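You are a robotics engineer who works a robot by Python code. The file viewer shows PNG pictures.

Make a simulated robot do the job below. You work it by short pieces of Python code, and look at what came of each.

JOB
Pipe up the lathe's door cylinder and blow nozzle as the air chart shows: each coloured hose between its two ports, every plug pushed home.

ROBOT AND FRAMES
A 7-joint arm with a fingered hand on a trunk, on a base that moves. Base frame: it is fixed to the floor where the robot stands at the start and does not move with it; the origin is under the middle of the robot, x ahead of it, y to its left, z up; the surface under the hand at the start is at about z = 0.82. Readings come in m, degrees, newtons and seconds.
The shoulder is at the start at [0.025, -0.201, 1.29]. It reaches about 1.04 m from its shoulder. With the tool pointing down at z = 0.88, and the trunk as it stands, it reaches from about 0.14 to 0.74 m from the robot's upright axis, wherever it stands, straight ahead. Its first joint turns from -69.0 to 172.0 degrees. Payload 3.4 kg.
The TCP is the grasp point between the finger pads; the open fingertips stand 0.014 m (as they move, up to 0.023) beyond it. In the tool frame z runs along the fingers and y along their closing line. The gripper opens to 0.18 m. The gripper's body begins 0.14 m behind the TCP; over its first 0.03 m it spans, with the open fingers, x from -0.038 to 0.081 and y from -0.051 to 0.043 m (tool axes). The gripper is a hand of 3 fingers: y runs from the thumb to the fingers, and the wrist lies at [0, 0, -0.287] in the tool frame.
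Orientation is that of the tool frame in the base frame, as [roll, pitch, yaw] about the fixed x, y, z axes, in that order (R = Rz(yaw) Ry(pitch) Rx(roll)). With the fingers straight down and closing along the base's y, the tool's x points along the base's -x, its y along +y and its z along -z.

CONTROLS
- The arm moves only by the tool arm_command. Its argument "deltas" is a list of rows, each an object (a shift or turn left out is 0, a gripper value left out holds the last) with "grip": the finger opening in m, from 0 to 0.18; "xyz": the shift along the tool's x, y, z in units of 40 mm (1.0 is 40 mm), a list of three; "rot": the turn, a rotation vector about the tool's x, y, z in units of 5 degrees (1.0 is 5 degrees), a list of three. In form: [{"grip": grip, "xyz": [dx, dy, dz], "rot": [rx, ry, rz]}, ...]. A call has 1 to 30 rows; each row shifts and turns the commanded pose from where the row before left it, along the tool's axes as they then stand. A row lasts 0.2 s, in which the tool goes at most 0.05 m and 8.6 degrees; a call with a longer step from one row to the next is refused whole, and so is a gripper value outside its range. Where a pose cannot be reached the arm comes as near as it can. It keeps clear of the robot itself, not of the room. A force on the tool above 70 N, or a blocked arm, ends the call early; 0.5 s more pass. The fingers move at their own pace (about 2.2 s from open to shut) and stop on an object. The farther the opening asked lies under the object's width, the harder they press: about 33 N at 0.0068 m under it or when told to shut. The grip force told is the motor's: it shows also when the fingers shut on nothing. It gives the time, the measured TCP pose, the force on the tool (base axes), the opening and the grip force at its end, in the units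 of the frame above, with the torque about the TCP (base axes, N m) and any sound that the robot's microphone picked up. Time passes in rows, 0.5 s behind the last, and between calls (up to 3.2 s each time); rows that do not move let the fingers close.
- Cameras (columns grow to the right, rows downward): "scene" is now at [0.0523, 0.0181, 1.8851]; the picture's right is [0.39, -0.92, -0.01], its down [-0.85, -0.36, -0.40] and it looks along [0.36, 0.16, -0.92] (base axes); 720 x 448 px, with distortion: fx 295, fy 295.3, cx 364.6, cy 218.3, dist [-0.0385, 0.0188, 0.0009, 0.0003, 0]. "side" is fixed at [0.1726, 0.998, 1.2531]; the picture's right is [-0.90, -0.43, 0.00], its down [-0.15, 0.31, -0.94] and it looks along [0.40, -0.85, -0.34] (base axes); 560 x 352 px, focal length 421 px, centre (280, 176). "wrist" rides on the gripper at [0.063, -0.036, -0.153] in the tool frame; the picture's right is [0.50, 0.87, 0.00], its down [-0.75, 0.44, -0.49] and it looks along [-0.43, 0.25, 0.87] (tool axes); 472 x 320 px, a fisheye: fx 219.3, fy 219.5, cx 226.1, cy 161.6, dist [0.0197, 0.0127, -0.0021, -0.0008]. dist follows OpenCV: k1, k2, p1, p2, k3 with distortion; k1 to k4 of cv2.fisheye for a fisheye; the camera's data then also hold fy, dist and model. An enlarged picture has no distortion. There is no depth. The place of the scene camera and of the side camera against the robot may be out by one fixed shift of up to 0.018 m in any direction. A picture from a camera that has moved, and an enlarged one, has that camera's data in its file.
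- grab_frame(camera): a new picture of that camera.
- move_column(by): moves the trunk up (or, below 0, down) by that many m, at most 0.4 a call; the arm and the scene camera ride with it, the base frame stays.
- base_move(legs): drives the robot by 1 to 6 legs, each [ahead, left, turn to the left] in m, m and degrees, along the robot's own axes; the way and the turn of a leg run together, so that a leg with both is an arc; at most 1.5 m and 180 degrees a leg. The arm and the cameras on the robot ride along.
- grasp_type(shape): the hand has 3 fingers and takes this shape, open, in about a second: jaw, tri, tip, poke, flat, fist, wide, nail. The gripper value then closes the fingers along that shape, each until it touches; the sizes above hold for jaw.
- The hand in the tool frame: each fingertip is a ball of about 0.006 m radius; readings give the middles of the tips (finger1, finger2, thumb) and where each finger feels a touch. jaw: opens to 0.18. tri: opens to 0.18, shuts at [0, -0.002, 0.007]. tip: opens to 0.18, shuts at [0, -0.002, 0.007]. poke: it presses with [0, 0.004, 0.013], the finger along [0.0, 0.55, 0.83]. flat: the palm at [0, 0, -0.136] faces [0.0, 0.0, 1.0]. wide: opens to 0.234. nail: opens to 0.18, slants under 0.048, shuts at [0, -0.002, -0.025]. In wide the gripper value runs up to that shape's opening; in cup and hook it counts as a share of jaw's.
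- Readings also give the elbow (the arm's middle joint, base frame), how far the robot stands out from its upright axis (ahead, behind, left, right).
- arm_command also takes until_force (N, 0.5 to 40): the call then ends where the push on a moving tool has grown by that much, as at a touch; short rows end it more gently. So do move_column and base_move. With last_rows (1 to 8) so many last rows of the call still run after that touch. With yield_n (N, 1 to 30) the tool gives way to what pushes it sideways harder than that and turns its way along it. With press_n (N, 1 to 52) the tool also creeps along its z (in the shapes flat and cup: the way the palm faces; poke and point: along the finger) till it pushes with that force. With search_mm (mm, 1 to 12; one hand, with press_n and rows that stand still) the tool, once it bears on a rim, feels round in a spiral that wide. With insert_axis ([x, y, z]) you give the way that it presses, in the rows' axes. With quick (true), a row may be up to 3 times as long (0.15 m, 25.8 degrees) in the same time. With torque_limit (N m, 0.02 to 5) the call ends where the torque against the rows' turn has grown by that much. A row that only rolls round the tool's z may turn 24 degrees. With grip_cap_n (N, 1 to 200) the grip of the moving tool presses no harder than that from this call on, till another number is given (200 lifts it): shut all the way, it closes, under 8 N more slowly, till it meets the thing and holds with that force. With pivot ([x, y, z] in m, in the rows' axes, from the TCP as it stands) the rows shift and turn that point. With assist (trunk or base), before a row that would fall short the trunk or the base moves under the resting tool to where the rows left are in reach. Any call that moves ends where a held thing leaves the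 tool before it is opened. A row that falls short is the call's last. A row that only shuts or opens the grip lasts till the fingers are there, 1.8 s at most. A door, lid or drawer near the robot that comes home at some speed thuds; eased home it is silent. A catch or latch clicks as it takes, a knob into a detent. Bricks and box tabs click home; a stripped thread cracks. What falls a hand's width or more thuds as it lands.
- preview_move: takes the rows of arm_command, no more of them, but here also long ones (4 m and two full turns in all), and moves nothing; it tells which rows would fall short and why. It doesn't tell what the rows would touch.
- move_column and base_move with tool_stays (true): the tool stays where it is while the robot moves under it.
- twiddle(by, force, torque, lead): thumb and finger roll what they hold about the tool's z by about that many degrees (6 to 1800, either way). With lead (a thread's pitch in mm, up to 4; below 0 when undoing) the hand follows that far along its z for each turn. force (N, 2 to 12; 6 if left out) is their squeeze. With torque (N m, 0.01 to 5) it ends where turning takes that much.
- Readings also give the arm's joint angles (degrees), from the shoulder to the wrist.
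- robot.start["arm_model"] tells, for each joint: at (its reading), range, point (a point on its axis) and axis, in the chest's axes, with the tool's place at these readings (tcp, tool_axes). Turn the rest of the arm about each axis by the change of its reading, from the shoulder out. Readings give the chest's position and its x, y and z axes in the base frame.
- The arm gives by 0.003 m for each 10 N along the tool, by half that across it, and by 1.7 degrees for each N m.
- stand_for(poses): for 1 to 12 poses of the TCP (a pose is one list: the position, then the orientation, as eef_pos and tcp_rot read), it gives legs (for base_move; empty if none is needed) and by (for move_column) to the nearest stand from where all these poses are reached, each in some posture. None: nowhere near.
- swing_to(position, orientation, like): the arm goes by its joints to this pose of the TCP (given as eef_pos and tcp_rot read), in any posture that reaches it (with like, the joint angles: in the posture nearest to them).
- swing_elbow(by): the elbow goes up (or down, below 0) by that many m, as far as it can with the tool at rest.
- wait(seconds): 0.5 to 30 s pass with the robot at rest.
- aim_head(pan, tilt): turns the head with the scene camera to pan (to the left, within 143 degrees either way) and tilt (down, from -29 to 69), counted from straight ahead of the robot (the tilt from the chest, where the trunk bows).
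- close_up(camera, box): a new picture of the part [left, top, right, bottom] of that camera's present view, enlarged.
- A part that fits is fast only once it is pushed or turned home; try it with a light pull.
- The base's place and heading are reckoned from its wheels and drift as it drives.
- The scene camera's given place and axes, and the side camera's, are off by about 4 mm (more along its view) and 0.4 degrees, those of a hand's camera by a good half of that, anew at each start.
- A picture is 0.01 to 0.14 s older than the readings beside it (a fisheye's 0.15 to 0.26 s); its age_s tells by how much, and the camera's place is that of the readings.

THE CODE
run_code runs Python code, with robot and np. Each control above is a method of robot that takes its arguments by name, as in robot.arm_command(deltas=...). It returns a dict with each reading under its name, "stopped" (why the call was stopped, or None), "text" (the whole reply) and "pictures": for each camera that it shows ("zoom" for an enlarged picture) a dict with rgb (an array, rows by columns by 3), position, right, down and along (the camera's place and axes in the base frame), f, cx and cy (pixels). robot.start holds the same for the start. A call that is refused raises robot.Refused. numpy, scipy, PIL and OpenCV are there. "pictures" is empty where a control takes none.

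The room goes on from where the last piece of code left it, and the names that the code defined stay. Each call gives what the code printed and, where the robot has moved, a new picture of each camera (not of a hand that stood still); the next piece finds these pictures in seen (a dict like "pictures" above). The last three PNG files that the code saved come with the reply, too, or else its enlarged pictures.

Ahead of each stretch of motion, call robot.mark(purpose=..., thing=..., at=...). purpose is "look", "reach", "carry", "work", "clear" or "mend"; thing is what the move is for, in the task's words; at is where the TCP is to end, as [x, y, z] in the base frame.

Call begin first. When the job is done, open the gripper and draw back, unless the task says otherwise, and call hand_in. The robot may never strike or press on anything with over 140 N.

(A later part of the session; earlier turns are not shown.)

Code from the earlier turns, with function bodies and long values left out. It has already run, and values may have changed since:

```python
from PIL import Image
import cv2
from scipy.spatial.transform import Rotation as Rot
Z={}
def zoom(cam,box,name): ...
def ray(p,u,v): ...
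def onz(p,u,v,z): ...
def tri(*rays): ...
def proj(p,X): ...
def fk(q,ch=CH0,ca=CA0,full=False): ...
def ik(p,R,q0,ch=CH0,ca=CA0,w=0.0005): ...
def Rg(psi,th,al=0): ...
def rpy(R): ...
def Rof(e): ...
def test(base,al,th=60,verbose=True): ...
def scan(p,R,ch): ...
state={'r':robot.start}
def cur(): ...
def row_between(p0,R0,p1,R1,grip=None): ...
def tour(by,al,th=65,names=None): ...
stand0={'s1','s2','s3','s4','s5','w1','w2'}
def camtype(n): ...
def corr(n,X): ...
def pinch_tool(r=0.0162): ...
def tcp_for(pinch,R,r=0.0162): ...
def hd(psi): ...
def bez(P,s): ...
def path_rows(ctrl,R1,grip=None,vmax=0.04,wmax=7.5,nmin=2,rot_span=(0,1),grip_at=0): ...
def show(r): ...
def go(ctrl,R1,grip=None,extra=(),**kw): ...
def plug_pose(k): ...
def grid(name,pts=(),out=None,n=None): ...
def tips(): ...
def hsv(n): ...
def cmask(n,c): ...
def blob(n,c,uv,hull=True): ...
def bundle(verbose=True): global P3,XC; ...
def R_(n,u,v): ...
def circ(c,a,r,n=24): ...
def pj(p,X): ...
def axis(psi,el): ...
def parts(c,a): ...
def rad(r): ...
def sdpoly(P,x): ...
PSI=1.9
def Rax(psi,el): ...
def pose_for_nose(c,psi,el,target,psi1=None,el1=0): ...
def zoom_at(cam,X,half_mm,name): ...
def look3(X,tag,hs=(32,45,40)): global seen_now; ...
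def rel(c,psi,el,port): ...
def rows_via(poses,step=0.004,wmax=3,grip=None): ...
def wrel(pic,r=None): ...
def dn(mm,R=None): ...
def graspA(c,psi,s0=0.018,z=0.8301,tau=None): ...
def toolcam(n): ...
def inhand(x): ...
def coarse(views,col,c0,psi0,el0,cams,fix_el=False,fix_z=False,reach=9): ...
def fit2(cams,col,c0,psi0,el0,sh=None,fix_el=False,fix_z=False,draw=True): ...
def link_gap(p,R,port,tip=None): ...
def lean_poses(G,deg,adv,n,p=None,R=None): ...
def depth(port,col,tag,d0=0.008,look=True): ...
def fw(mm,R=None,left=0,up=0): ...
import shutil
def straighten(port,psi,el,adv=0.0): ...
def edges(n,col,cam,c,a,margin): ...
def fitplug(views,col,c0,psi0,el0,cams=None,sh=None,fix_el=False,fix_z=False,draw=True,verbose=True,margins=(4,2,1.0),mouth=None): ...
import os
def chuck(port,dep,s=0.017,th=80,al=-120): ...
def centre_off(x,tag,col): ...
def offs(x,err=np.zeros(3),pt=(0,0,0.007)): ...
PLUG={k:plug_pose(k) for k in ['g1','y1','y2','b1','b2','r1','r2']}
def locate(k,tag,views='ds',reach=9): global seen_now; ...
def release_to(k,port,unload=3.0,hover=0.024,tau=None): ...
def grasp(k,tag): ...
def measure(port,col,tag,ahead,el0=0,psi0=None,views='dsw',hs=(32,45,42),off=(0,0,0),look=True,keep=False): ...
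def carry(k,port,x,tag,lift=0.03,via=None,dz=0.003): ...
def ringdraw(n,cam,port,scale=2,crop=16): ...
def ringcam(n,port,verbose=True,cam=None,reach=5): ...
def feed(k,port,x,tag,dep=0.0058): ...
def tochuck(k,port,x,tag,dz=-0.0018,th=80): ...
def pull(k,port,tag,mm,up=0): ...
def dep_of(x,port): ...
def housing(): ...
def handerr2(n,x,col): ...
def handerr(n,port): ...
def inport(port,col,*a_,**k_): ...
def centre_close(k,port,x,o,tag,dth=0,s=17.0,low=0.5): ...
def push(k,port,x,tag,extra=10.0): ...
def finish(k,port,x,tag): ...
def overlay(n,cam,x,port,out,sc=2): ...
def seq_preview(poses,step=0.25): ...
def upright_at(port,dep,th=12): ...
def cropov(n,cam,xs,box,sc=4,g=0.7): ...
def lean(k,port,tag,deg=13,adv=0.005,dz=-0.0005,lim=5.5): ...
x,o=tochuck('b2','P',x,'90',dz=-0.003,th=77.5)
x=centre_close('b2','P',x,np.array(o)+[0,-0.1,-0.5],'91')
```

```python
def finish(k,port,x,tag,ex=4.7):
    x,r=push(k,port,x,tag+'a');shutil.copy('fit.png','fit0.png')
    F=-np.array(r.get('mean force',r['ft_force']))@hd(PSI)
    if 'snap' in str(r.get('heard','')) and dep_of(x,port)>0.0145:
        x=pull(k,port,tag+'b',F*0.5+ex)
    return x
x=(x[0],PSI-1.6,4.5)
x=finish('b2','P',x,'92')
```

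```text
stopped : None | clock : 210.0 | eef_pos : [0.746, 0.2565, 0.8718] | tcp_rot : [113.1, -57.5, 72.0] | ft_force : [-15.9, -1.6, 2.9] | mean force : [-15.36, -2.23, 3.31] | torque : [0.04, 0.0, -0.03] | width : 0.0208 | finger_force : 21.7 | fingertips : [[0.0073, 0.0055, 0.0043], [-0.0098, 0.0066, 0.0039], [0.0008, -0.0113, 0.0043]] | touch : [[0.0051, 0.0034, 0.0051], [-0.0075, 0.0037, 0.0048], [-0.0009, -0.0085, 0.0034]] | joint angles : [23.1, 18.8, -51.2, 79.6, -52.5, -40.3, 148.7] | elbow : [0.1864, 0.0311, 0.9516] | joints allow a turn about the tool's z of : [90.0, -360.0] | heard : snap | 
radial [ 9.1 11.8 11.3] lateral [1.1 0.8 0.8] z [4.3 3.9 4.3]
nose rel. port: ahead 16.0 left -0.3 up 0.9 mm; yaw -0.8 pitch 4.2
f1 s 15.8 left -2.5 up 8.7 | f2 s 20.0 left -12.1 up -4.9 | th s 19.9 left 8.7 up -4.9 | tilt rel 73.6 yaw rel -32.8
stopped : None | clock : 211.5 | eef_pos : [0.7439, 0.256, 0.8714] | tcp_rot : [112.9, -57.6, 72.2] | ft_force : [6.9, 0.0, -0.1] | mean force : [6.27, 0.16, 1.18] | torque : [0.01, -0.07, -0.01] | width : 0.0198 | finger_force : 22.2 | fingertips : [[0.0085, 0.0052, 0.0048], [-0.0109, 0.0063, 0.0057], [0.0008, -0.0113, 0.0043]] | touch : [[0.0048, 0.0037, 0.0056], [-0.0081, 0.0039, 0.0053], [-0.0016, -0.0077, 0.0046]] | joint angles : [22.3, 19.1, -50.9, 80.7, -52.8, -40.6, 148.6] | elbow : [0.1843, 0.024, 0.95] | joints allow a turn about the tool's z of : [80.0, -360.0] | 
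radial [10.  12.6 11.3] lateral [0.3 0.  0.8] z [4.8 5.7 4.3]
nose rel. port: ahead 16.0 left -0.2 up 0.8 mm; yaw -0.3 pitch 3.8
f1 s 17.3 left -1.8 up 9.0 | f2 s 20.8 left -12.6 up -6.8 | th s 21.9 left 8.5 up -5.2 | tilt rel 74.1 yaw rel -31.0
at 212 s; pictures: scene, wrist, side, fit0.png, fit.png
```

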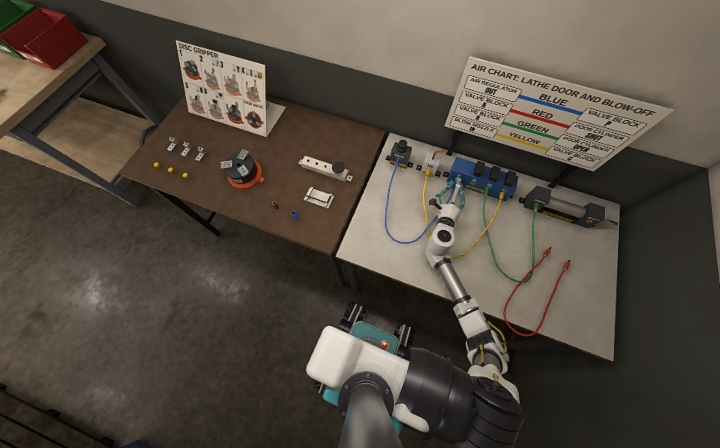

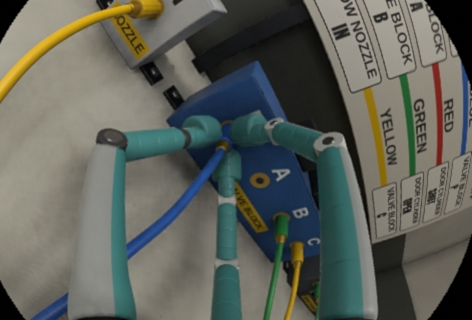

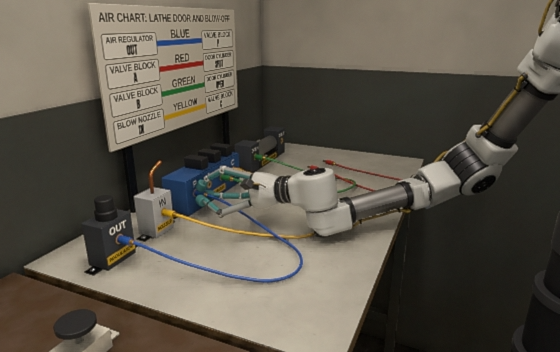

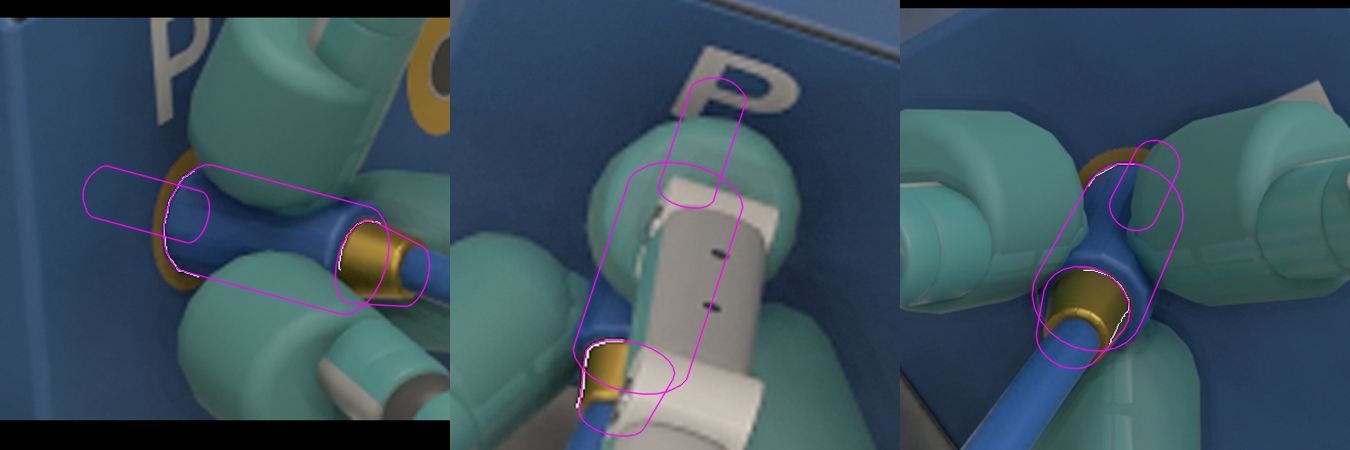

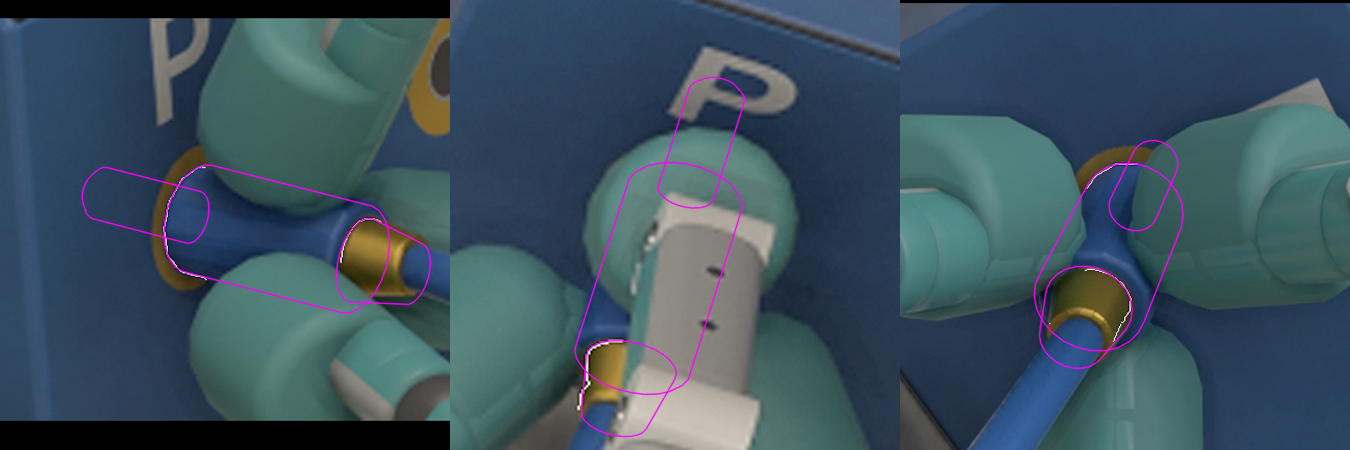

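```python
zoom('scene',[470,225,600,345],'sq');zoom('scene',[505,265,545,295],'sq2');os.remove('fit0.png')
x=locate('r1','93',views='s');x=locate('r2','94',views='s');os.remove('fit.png')
```

```text
plug [ 0.6197 -0.1469  0.8298] psi -20.5 el -0.0 shifts [-0.  0.] n [289] cost 5.6
plug [ 0.5951 -0.2232  0.8298] psi -16.9 el 0.0 shifts [-0. -0.] n [237] cost 8.1
at 212 s; pictures: sq.png, sq2.png
```

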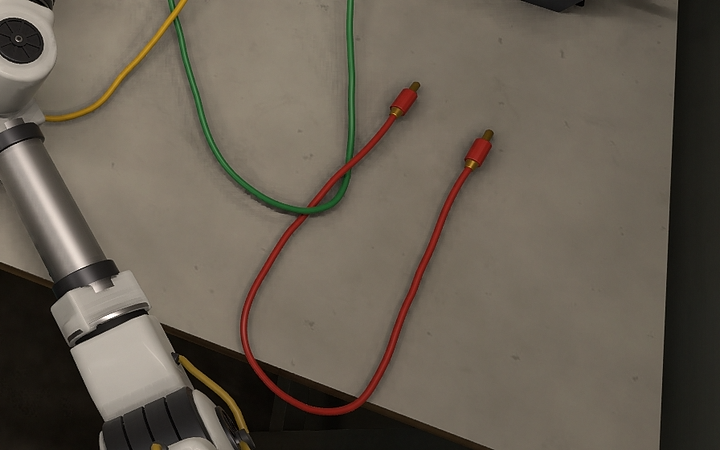

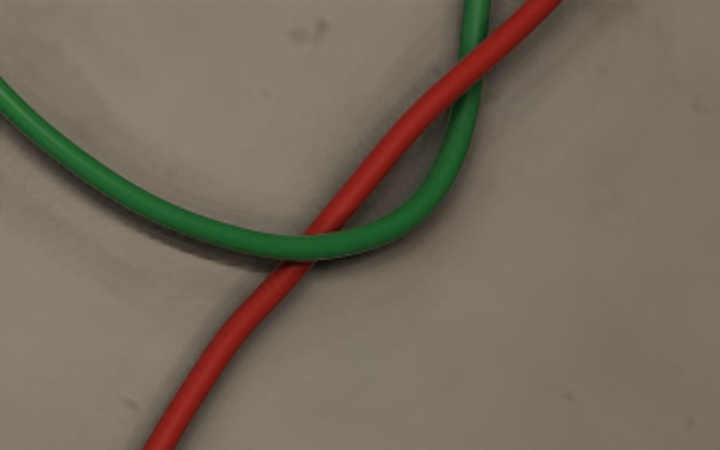

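```python
def prev(seq,label):
    r=seq_preview(seq);print(label,':',r['text'][:700].split('fingertips')[0].replace('\n',' | '))
g1_=graspA(*PLUG['r1']);g2_=graspA(*PLUG['r2']);up=lambda g,h=0.06:(g[0]+[0,0,h],g[1])
prev([up(g2_),g2_],'r2 grasp')
prev([up(g2_),g2_,upright_at('SHUT',-0.008),upright_at('SHUT',0.006,13)],'SHUT upright')
prev([up(g2_),g2_,upright_at('SHUT',0.008,26)],'SHUT lean')
prev([up(g2_),g2_,upright_at('SHUT',0.008,26),chuck('SHUT',0.008,th=77),chuck('SHUT',0.025,th=77)],'SHUT chuck')
prev([up(g1_),g1_,upright_at('A',0.006),chuck('A',0.008,th=77),chuck('A',0.025,th=77)],'A')
r=state['r'];print(r['chest position'],r['chest axes'])
```

```text
r2 grasp : every row is in reach | 
SHUT upright : would fall short: row 3, 4 (row 3: the arm is stretched; short by 0.014 m and 1.0 degrees; the last pose is in reach with the trunk moved by -0.1 m; with assist the robot looks for a place from which the rows are in reach) | 
SHUT lean : every row is in reach | 
SHUT chuck : every row is in reach | 
A : every row is in reach | 
[0.0106, 0.3239, 1.2881] [[0.9998, 0.0026, -0.0197], [-0.0025, 1.0, 0.003], [0.0197, -0.0029, 0.9998]]
at 212 s; pictures: scene, wrist, side
```

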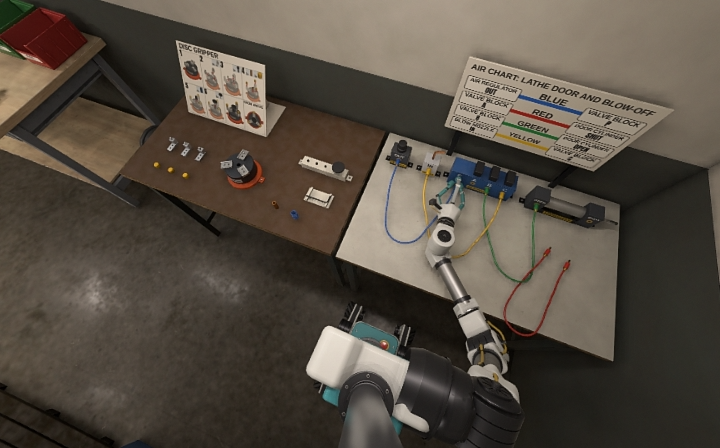

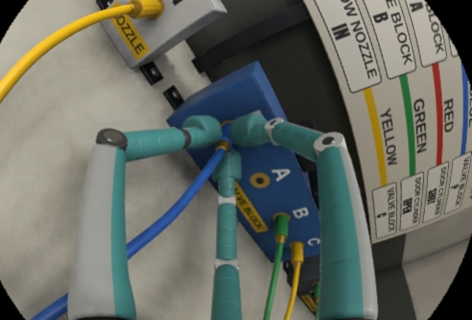

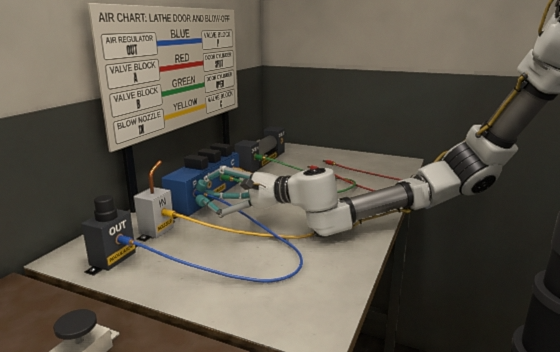

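```python
print(XC[18:21],np.degrees(XC[20]))
print([n for n in stand0][:40])
print(robot.stand_for(poses=[list(q)+list(Rot.from_matrix(Q).as_euler('xyz',degrees=True)) for q,Q in [upright_at('SHUT',0.03),upright_at('A',0.02),chuck('A',0.02,th=77),chuck('SHUT',0.02,th=77),g1_,g2_]])['text'])
seen_now={cam:robot.grab_frame(camera=cam)['pictures'][cam] for cam in ('side','scene','wrist')}
for pt in ('SHUT','A','OPEN','OUT','IN'):
    zoom_at('scene',P3[pt],40,'sR0'+pt)
    try:ringcam('sR0'+pt,pt)
    except Exception as e:print(pt,e)
Image.fromarray(np.vstack([np.hstack([cv2.resize(Z['sR0'+p_]['rgb'],(480,300)) for p_ in ('SHUT','A','OPEN')])])).save('ref.png')
for pt in ('SHUT','A','OPEN','OUT','IN'):os.remove('sR0'+pt+'.png')
```

```text
[0.0014 0.002  0.0021] 0.11880319423260735
['w1', 'w2', 's4', 's2', 's1', 's5', 's3']
legs: [[0.15, -0.15, 0.0]]
by: 0.0
sR0SHUT ring shift mm [0.17 0.31] score 0.69
sR0A ring shift mm [0.75 0.15] score 0.71
sR0OPEN ring shift mm [ 0.4  -0.16] score 0.42
sR0OUT ring shift mm [ 0.68 -0.91] score 0.40
IN ring hidden 0.25
at 212 s; pictures: scene, wrist, side, ref.png
```

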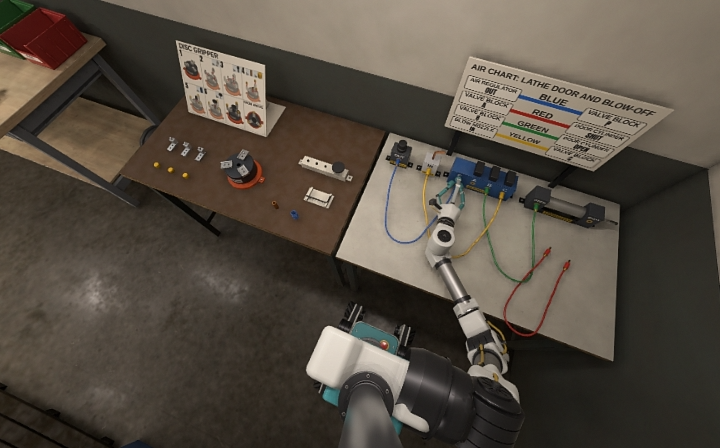

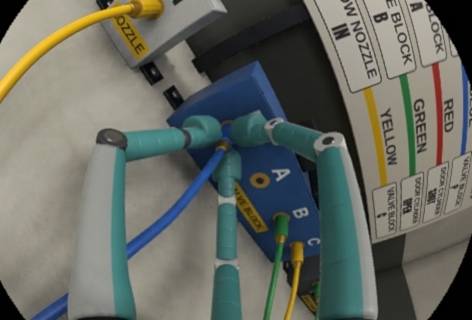

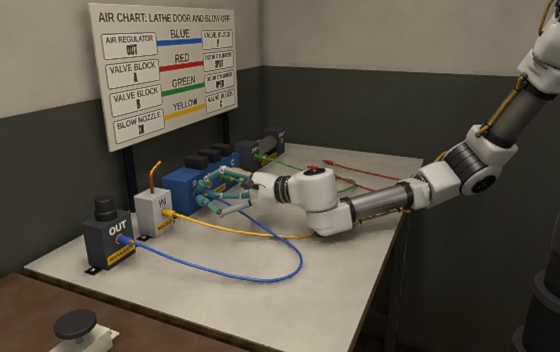

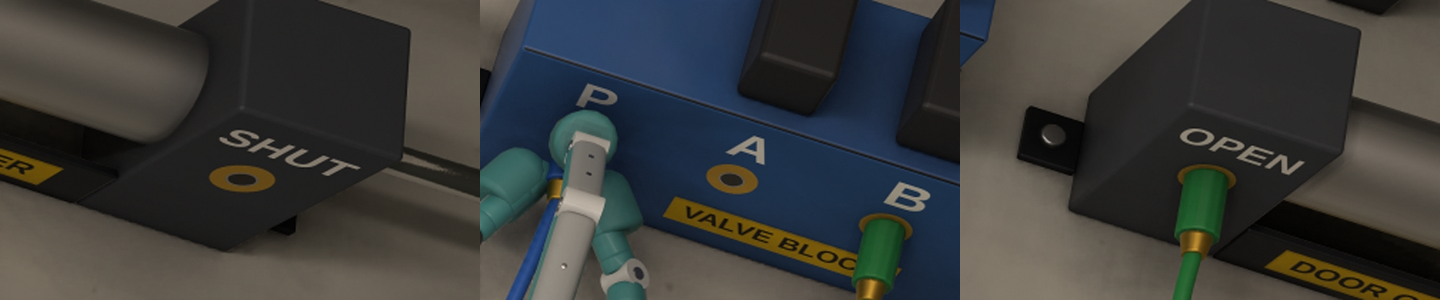

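```python
os.remove('ref.png')
release_to('r1','P',unload=2.5)
x=locate('r1','95',views='w');inhand(x)
```

```text
every row is in reach
stopped : None | clock : 217.4 | eef_pos : [0.6117, -0.1505, 0.8585] | tcp_rot : [-179.6, -12.2, -20.3] | ft_force : [0.2, 0.4, 0.8] | torque : [-0.02, 0.02, -0.02] | width : 0.0322 | finger_force : 0.0 | fingertips : [[0.0198, 0.0104, 0.0069], [-0.0196, 0.0108, 0.0068], [-0.0005, -0.0226, 0.0079]] | joint angles : [29.5, 36.0, -10.6, 89.9, 33.8, -101.0, 117.8] | elbow : [0.2054, -0.0944, 1.0292] | joints allow a turn about the tool's z of : [110.0, -310.0] | 
  rows 24 err mm [-0.2 -1.2 -2.4] rot err [ 0.3  -0.32  0.3 ]
radial [22.3 22.4 22.6] lateral [-0.9 -0.4 -0.5] z [6.9 6.8 7.9]
plug [ 0.622  -0.148   0.8298] psi -21.1 el -0.0 shifts [-0. -0.] n [231] cost 3.7
f1 s 0.8 left -16.1 up 26.1 | f2 s 39.3 left -17.0 up 17.8 | th s 20.9 left 16.7 up 21.0 | tilt rel 12.2 yaw rel -0.9
at 217 s; pictures: scene, wrist, side, fit.png
```

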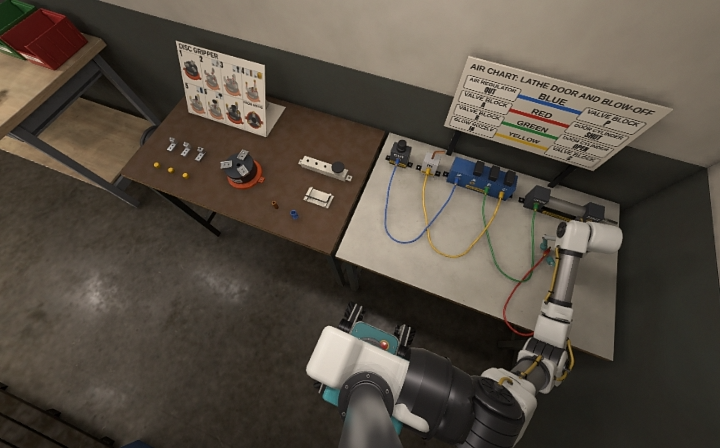

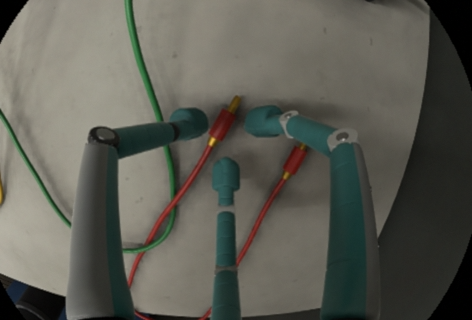

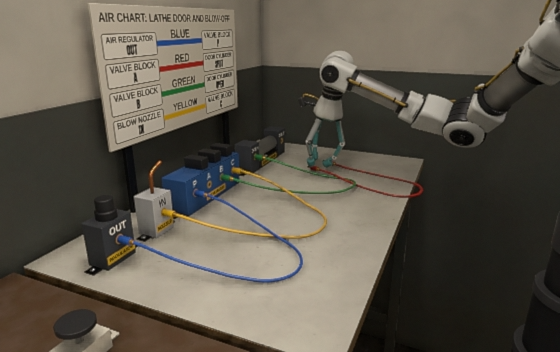

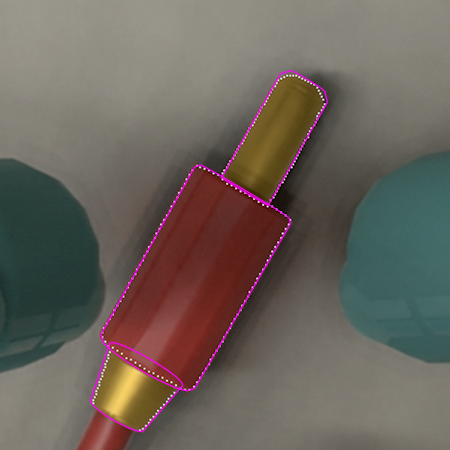

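```python
x=grasp('r1','96')
```

```text
stopped : stopped in row 10: the force on the tool changed by as much as was asked; the commanded pose now lies on the row's line, as far along as the tool got | clock : 219.9 | eef_pos : [0.6153, -0.1489, 0.8386] | tcp_rot : [-179.9, -11.6, -21.3] | ft_force : [-0.2, -0.4, 0.9] | torque : [-0.03, 0.04, -0.01] | width : 0.0278 | finger_force : 0.0 | fingertips : [[0.018, 0.0103, 0.0072], [-0.0175, 0.0116, 0.0067], [-0.0002, -0.0204, 0.0069]] | touch : [None, [-0.0191, 0.0073, 0.0149], None] | joint angles : [29.9, 35.4, -12.4, 86.7, 33.2, -98.5, 118.5] | elbow : [0.2075, -0.0891, 1.0265] | joints allow a turn about the tool's z of : [110.0, -310.0] | stopped in row 10 : the force on the tool changed by as much as was asked; the commanded pose now lies on the row's line, as far along as the tool got | 
radial [20.7 21.  20.4] lateral [-0.1  1.3 -0.2] z [7.2 6.7 6.9]
stopped : None | clock : 222.5 | eef_pos : [0.6144, -0.1492, 0.8361] | tcp_rot : [-179.9, -11.7, -21.3] | ft_force : [-0.8, 0.3, 2.2] | mean force : [-0.56, -0.04, 3.13] | torque : [0.03, 0.0, 0.0] | width : 0.0177 | finger_force : 6.3 | fingertips : [[0.0102, 0.0069, 0.0063], [-0.0117, 0.0071, 0.0075], [0.0, -0.0151, 0.0071]] | touch : [[0.0102, 0.0022, 0.0085], [-0.0088, 0.0037, 0.0079], [-0.0005, -0.0108, 0.0088]] | joint angles : [29.6, 35.4, -12.2, 86.8, 33.1, -98.2, 118.5] | elbow : [0.2075, -0.0898, 1.0255] | joints allow a turn about the tool's z of : [110.0, -310.0] | 
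radial [12.3 13.7 15.1] lateral [0.9 0.3 0. ] z [6.3 7.5 7.1]
plug [ 0.6217 -0.147   0.8298] psi -16.9 el -0.0 shifts [-0.  0.] n [204] cost 6.3
f1 s 8.6 left -11.9 up 2.2 | f2 s 29.8 left -10.5 up -3.4 | th s 16.7 left 10.8 up -0.6 | tilt rel 11.7 yaw rel 4.5
at 223 s; pictures: scene, wrist, side, fit.png
```

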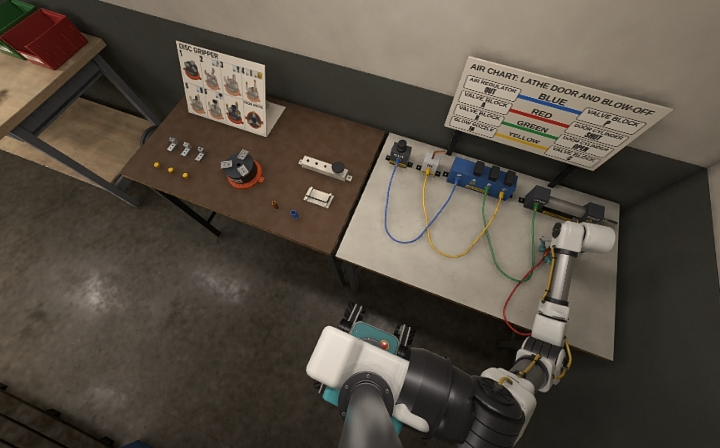

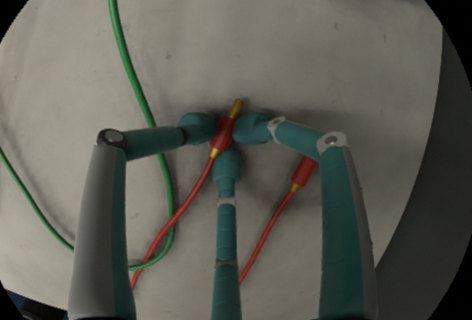

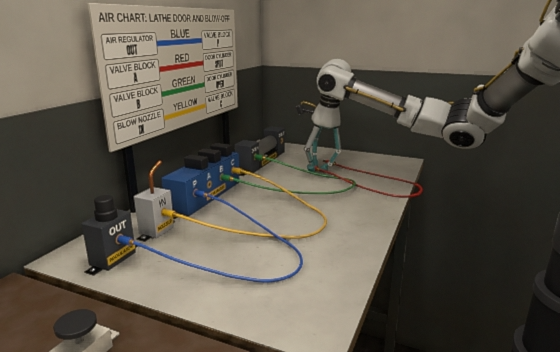

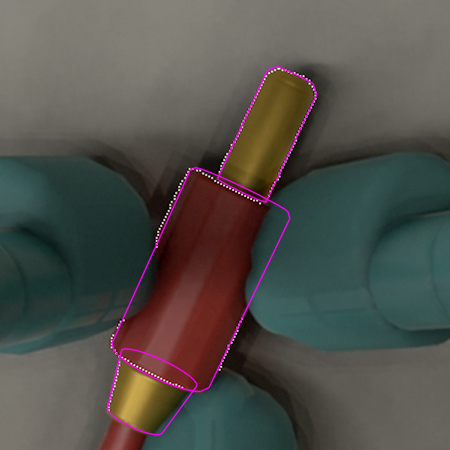

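```python
p,R=cur();goal,R1=pose_for_nose(x[0],x[1]+1.5,0,P3['A']-0.008*hd(PSI)+[0,0,0.004])
via=[np.array([0.62,0.0,0.92]),np.array([0.64,0.17,0.925])]
P=[p,p+[0,0,0.075]]+via+[goal-0.04*hd(PSI)+[0,0,0.008],goal]
print(np.round([bez(P,t) for t in np.linspace(0,1,11)],3))
x,cams=carry('r1','A',(x[0],x[1]+1.5,0),'97',lift=0.06,via=via,dz=0.004)
if x is not None:
    overlay('w97',cams['w97'],x,'A','ow.png');overlay('d97',cams['d97'],x,'A','od.png')
```

```text
[[ 0.614 -0.149  0.836]
 [ 0.615 -0.136  0.868]
 [ 0.617 -0.1    0.889]
 [ 0.622 -0.05   0.902]
 [ 0.629  0.006  0.91 ]
 [ 0.639  0.061  0.912]
 [ 0.652  0.11   0.91 ]
 [ 0.668  0.149  0.904]
 [ 0.687  0.176  0.897]
 [ 0.707  0.189  0.889]
 [ 0.727  0.193  0.883]]
every row is in reach
stopped : None | clock : 227.7 | eef_pos : [0.729, 0.1933, 0.8813] | tcp_rot : [-179.9, -11.9, -4.2] | ft_force : [-0.5, 0.0, -0.9] | torque : [-0.02, 0.0, 0.0] | width : 0.0169 | finger_force : 6.1 | fingertips : [[0.0122, 0.0058, 0.0055], [-0.011, 0.0067, 0.0072], [0.0, -0.0151, 0.0071]] | touch : [[0.0094, 0.001, 0.0078], [-0.0087, 0.0026, 0.0074], [-0.0009, -0.0102, 0.0076]] | joint angles : [50.3, 8.9, -35.5, 73.0, 26.5, -100.4, 124.8] | elbow : [0.3345, 0.0876, 1.0587] | joints allow a turn about the tool's z of : [80.0, -320.0] | 
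  rows 25 err mm [ 1.7  0.2 -1.7] rot err [-0.01 -0.2  -0.21]
radial [13.5 12.9 15.1] lateral [-1.1  0.3  0. ] z [5.5 7.2 7.1]
d97 ring shift mm [0.47 0.46] score 0.71
s97 no ring
w97 ring shift mm [ 1.26 -1.4 ] score 0.57
plug [0.7343 0.1981 0.8745] psi 4.0 el -3.5 shifts [-0.1 -0.1  0.1  3.1 -0.4 -0.2] n [205, 50, 214] cost 25.0
nose rel. port: ahead -7.4 left 1.8 up 0.1 mm; yaw 2.1 pitch -3.5
f1 s 6.8 left -12.0 up 4.3 | f2 s 28.6 left -9.7 up -3.5 | th s 15.1 left 10.3 up -0.3 | tilt rel 15.3 yaw rel 8.4
at 228 s; pictures: scene, wrist, side, fit.png, ow.png, od.png
```

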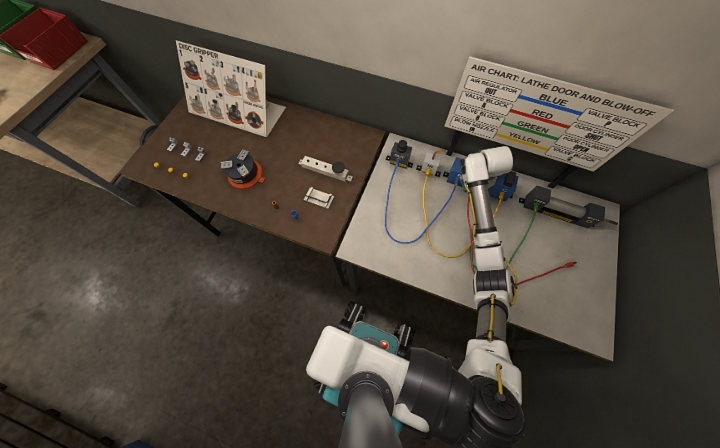

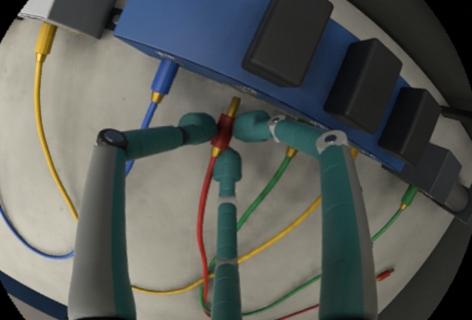

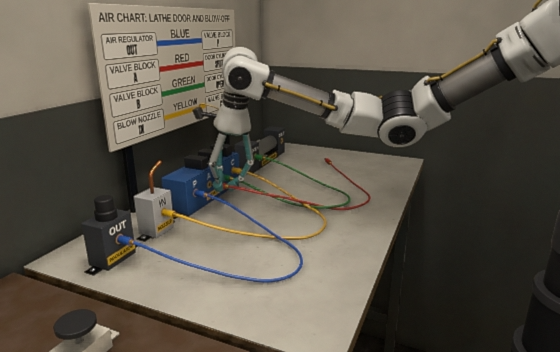

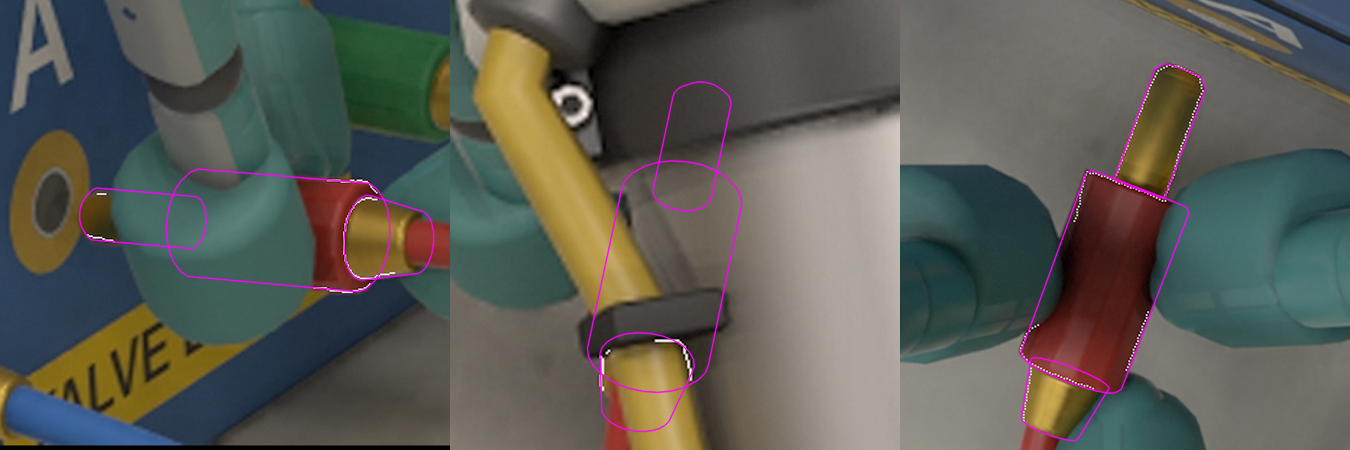

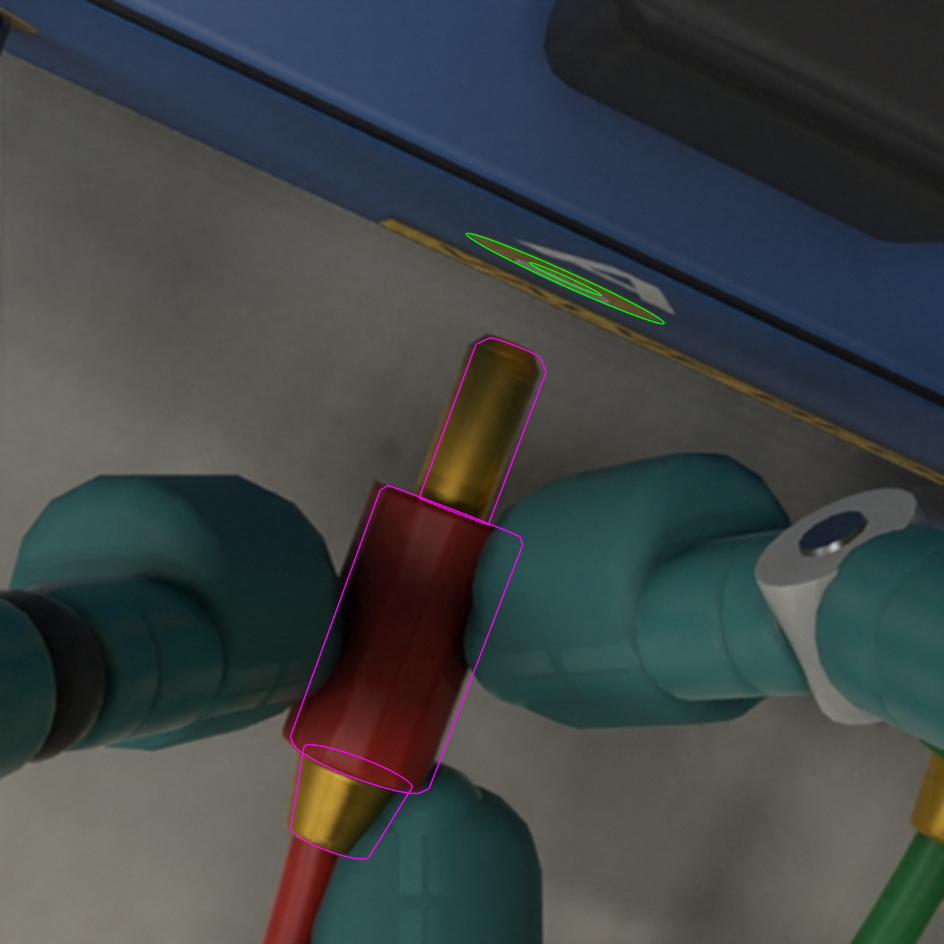

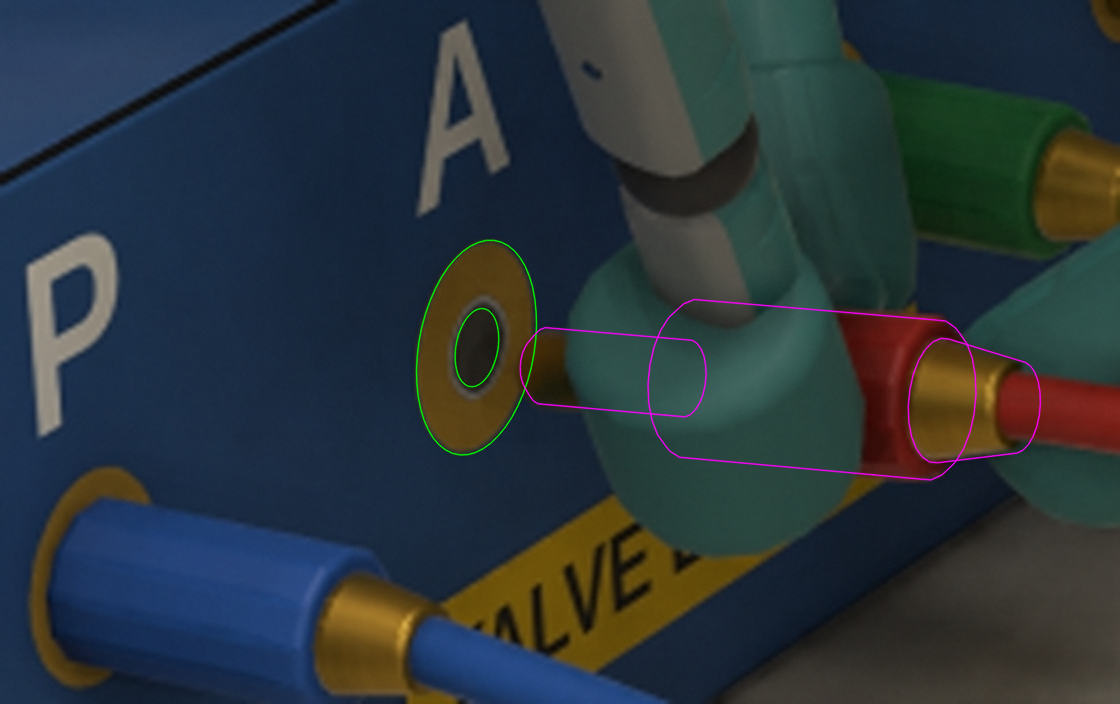

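```python
cs={'d97':cams['d97'],'w97':cams['w97']}
x=fitplug(list(cs),'r',*x,cams=cs,sh={'d97':0.3,'w97':0.15},margins=(2,1.5,1.0));rel(*x,'A');inhand(x)
g1,R1=pose_for_nose(*x,P3['A']+0.004*hd(PSI));print('gaps at 4 mm',link_gap(g1,R1,'A'))
os.remove('ow.png');os.remove('od.png')
x=feed('r1','A',x,'98',dep=0.0050)
```

```text
plug [0.7343 0.1986 0.8747] psi 4.0 el -3.7 shifts [ 0.1 -0.1 -0.  -0. ] n [204, 214] cost 8.8
nose rel. port: ahead -7.4 left 2.3 up 0.1 mm; yaw 2.1 pitch -3.7
f1 s 6.8 left -12.5 up 4.2 | f2 s 28.6 left -10.2 up -3.7 | th s 15.0 left 9.9 up -0.4 | tilt rel 15.5 yaw rel 8.5
gaps at 4 mm [12.1, 0.1, -0.2]
stopped : None | clock : 230.1 | eef_pos : [0.7392, 0.1921, 0.8791] | tcp_rot : [-179.7, -15.2, -6.3] | ft_force : [-3.6, -1.0, 0.2] | mean force : [-2.8, 0.0, 0.94] | torque : [0.03, -0.06, -0.01] | width : 0.0167 | finger_force : 6.1 | fingertips : [[0.0117, 0.0052, 0.0059], [-0.011, 0.0069, 0.0073], [0.0, -0.0151, 0.0071]] | touch : [[0.0098, 0.0023, 0.0084], [-0.0089, 0.0043, 0.0075], [0.0002, -0.0114, 0.008]] | joint angles : [49.7, 9.6, -36.9, 73.6, 25.2, -97.1, 127.5] | elbow : [0.3343, 0.0847, 1.0538] | joints allow a turn about the tool's z of : [80.0, -320.0] | 
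radial [12.7 13.  15.1] lateral [-1.3  0.5  0. ] z [5.9 7.3 7.1]
gaps [12.9, 0.7, 0.3]
nose rel. port: ahead 3.9 left 0.1 up -0.0 mm; yaw 0.7 pitch 0.9
f1 s 7.6 left -12.1 up 4.2 | f2 s 29.3 left -10.5 up -2.8 | th s 15.4 left 9.6 up 0.2 | tilt rel 14.2 yaw rel 9.1
at 230 s; pictures: scene, wrist, side, fit.png
```

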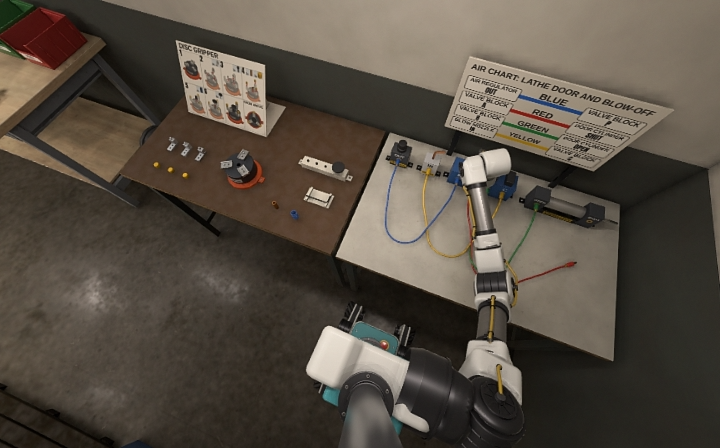

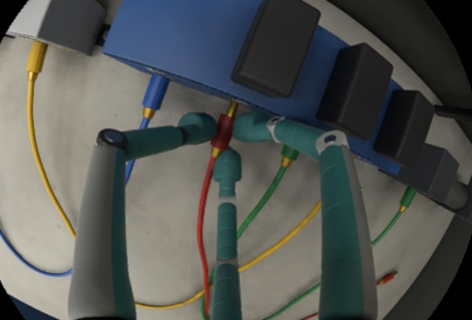

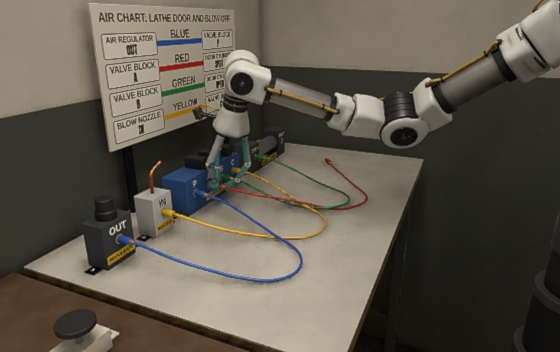

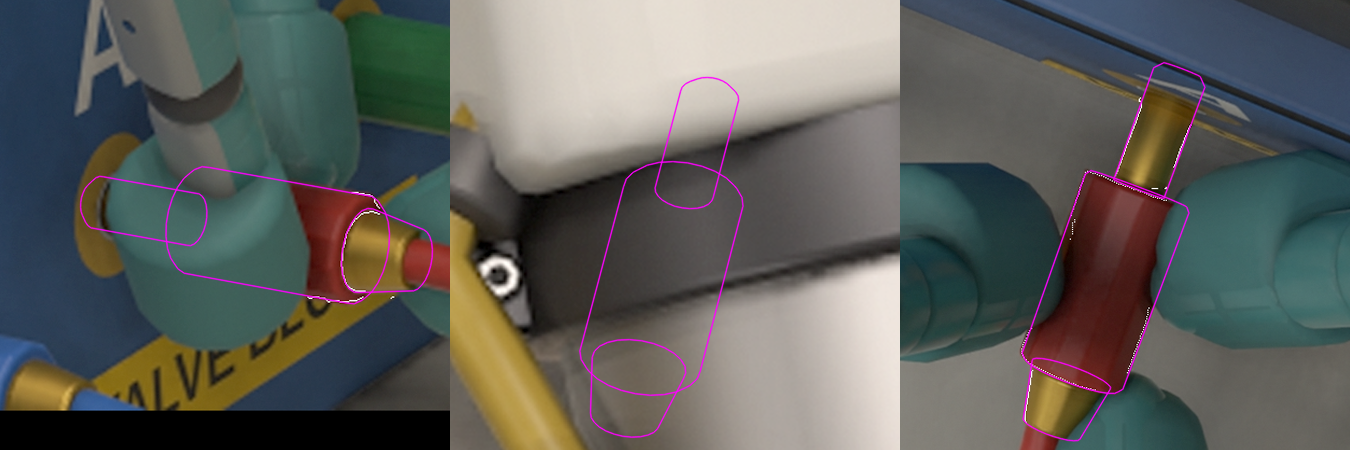

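```python
x=lean('r1','A','99',deg=13,adv=0.0055,dz=0.0003)
```

```text
stopped : None | clock : 231.8 | eef_pos : [0.7437, 0.1928, 0.8777] | tcp_rot : [-177.5, -28.2, -6.9] | ft_force : [-4.0, 0.0, -1.2] | mean force : [-4.17, -0.33, -0.42] | torque : [-0.04, 0.07, 0.07] | width : 0.0166 | finger_force : 6.2 | fingertips : [[0.011, 0.0053, 0.0055], [-0.011, 0.0069, 0.0073], [0.0, -0.0151, 0.0071]] | touch : [[0.011, 0.0011, 0.0122], [-0.0089, 0.0034, 0.007], [0.0004, -0.011, 0.0084]] | joint angles : [40.8, 13.2, -37.1, 86.0, 16.5, -88.1, 131.0] | elbow : [0.2907, 0.0608, 1.0137] | joints allow a turn about the tool's z of : [80.0, -360.0] | 
radial [12.2 13.  15.1] lateral [-0.9  0.5  0. ] z [5.5 7.3 7.1]
gaps [8.9, 4.5, 7.2]
nose rel. port: ahead 8.4 left 0.1 up 0.3 mm; yaw 0.8 pitch 3.9
f1 s 7.8 left -11.6 up 6.5 | f2 s 27.1 left -10.0 up -4.2 | th s 14.0 left 10.2 up 1.1 | tilt rel 24.3 yaw rel 9.4
at 232 s; pictures: scene, wrist, side, fit.png
```

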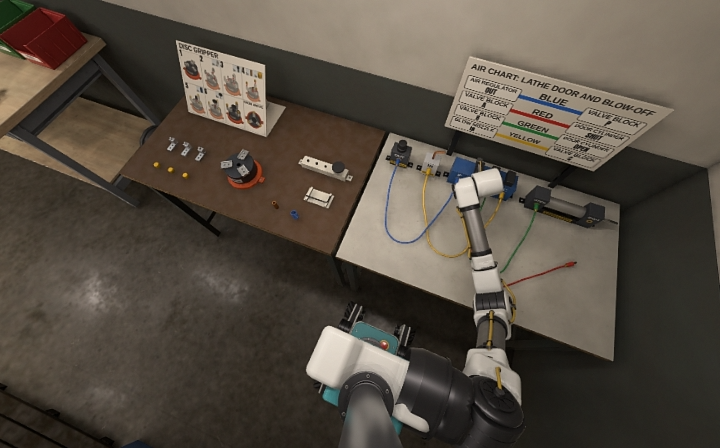

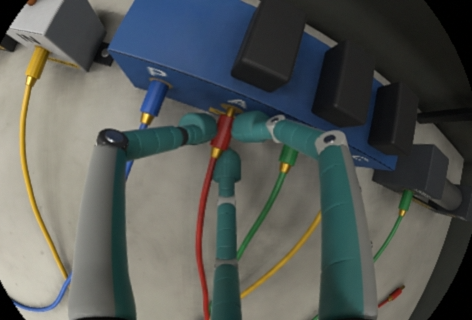

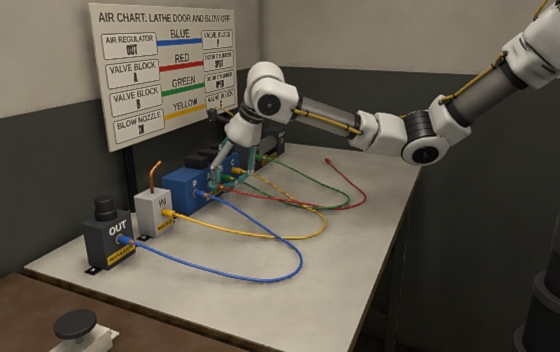

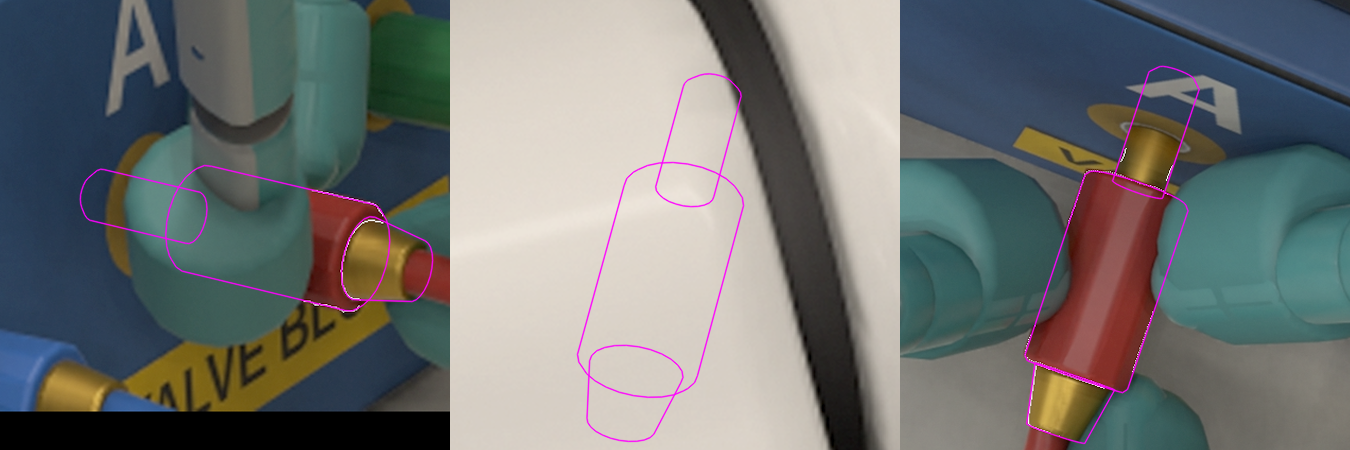

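```python
x,o=tochuck('r1','A',x,'100',dz=-0.003,th=76.5);housing()
```

```text
every row is in reach
stopped : None | clock : 234.7 | eef_pos : [0.7384, 0.1965, 0.8696] | tcp_rot : [115.6, -57.2, 69.8] | ft_force : [-0.7, -0.4, 0.2] | torque : [0.02, -0.02, -0.03] | width : 0.0334 | finger_force : 0.1 | fingertips : [[0.0188, 0.0115, 0.0071], [-0.0203, 0.0126, 0.0067], [-0.0008, -0.0218, 0.0076]] | joint angles : [20.5, 25.6, -48.6, 84.9, -48.1, -38.0, 147.4] | elbow : [0.1651, -0.0186, 0.9601] | joints allow a turn about the tool's z of : [110.0, -360.0] | 
radial [22.  23.9 21.8] lateral [ 0.6  0.8 -0.8] z [7.1 6.7 7.6]
nose rel. port: ahead 9.0 left 0.3 up 0.6 mm; yaw 2.5 pitch 4.7
f1 s 11.8 left -0.5 up 18.4 | f2 s 23.6 left -20.7 up -13.0 | th s 21.0 left 18.8 up -13.8 | tilt rel 71.6 yaw rel -21.6
hand err [1.9524 1.1917 2.5042] centre s,left,up [16.544   1.2864 -0.1606]
wrist z 0.937, housing lowest >= 0.846
at 235 s; pictures: scene, wrist, side, fit.png
```

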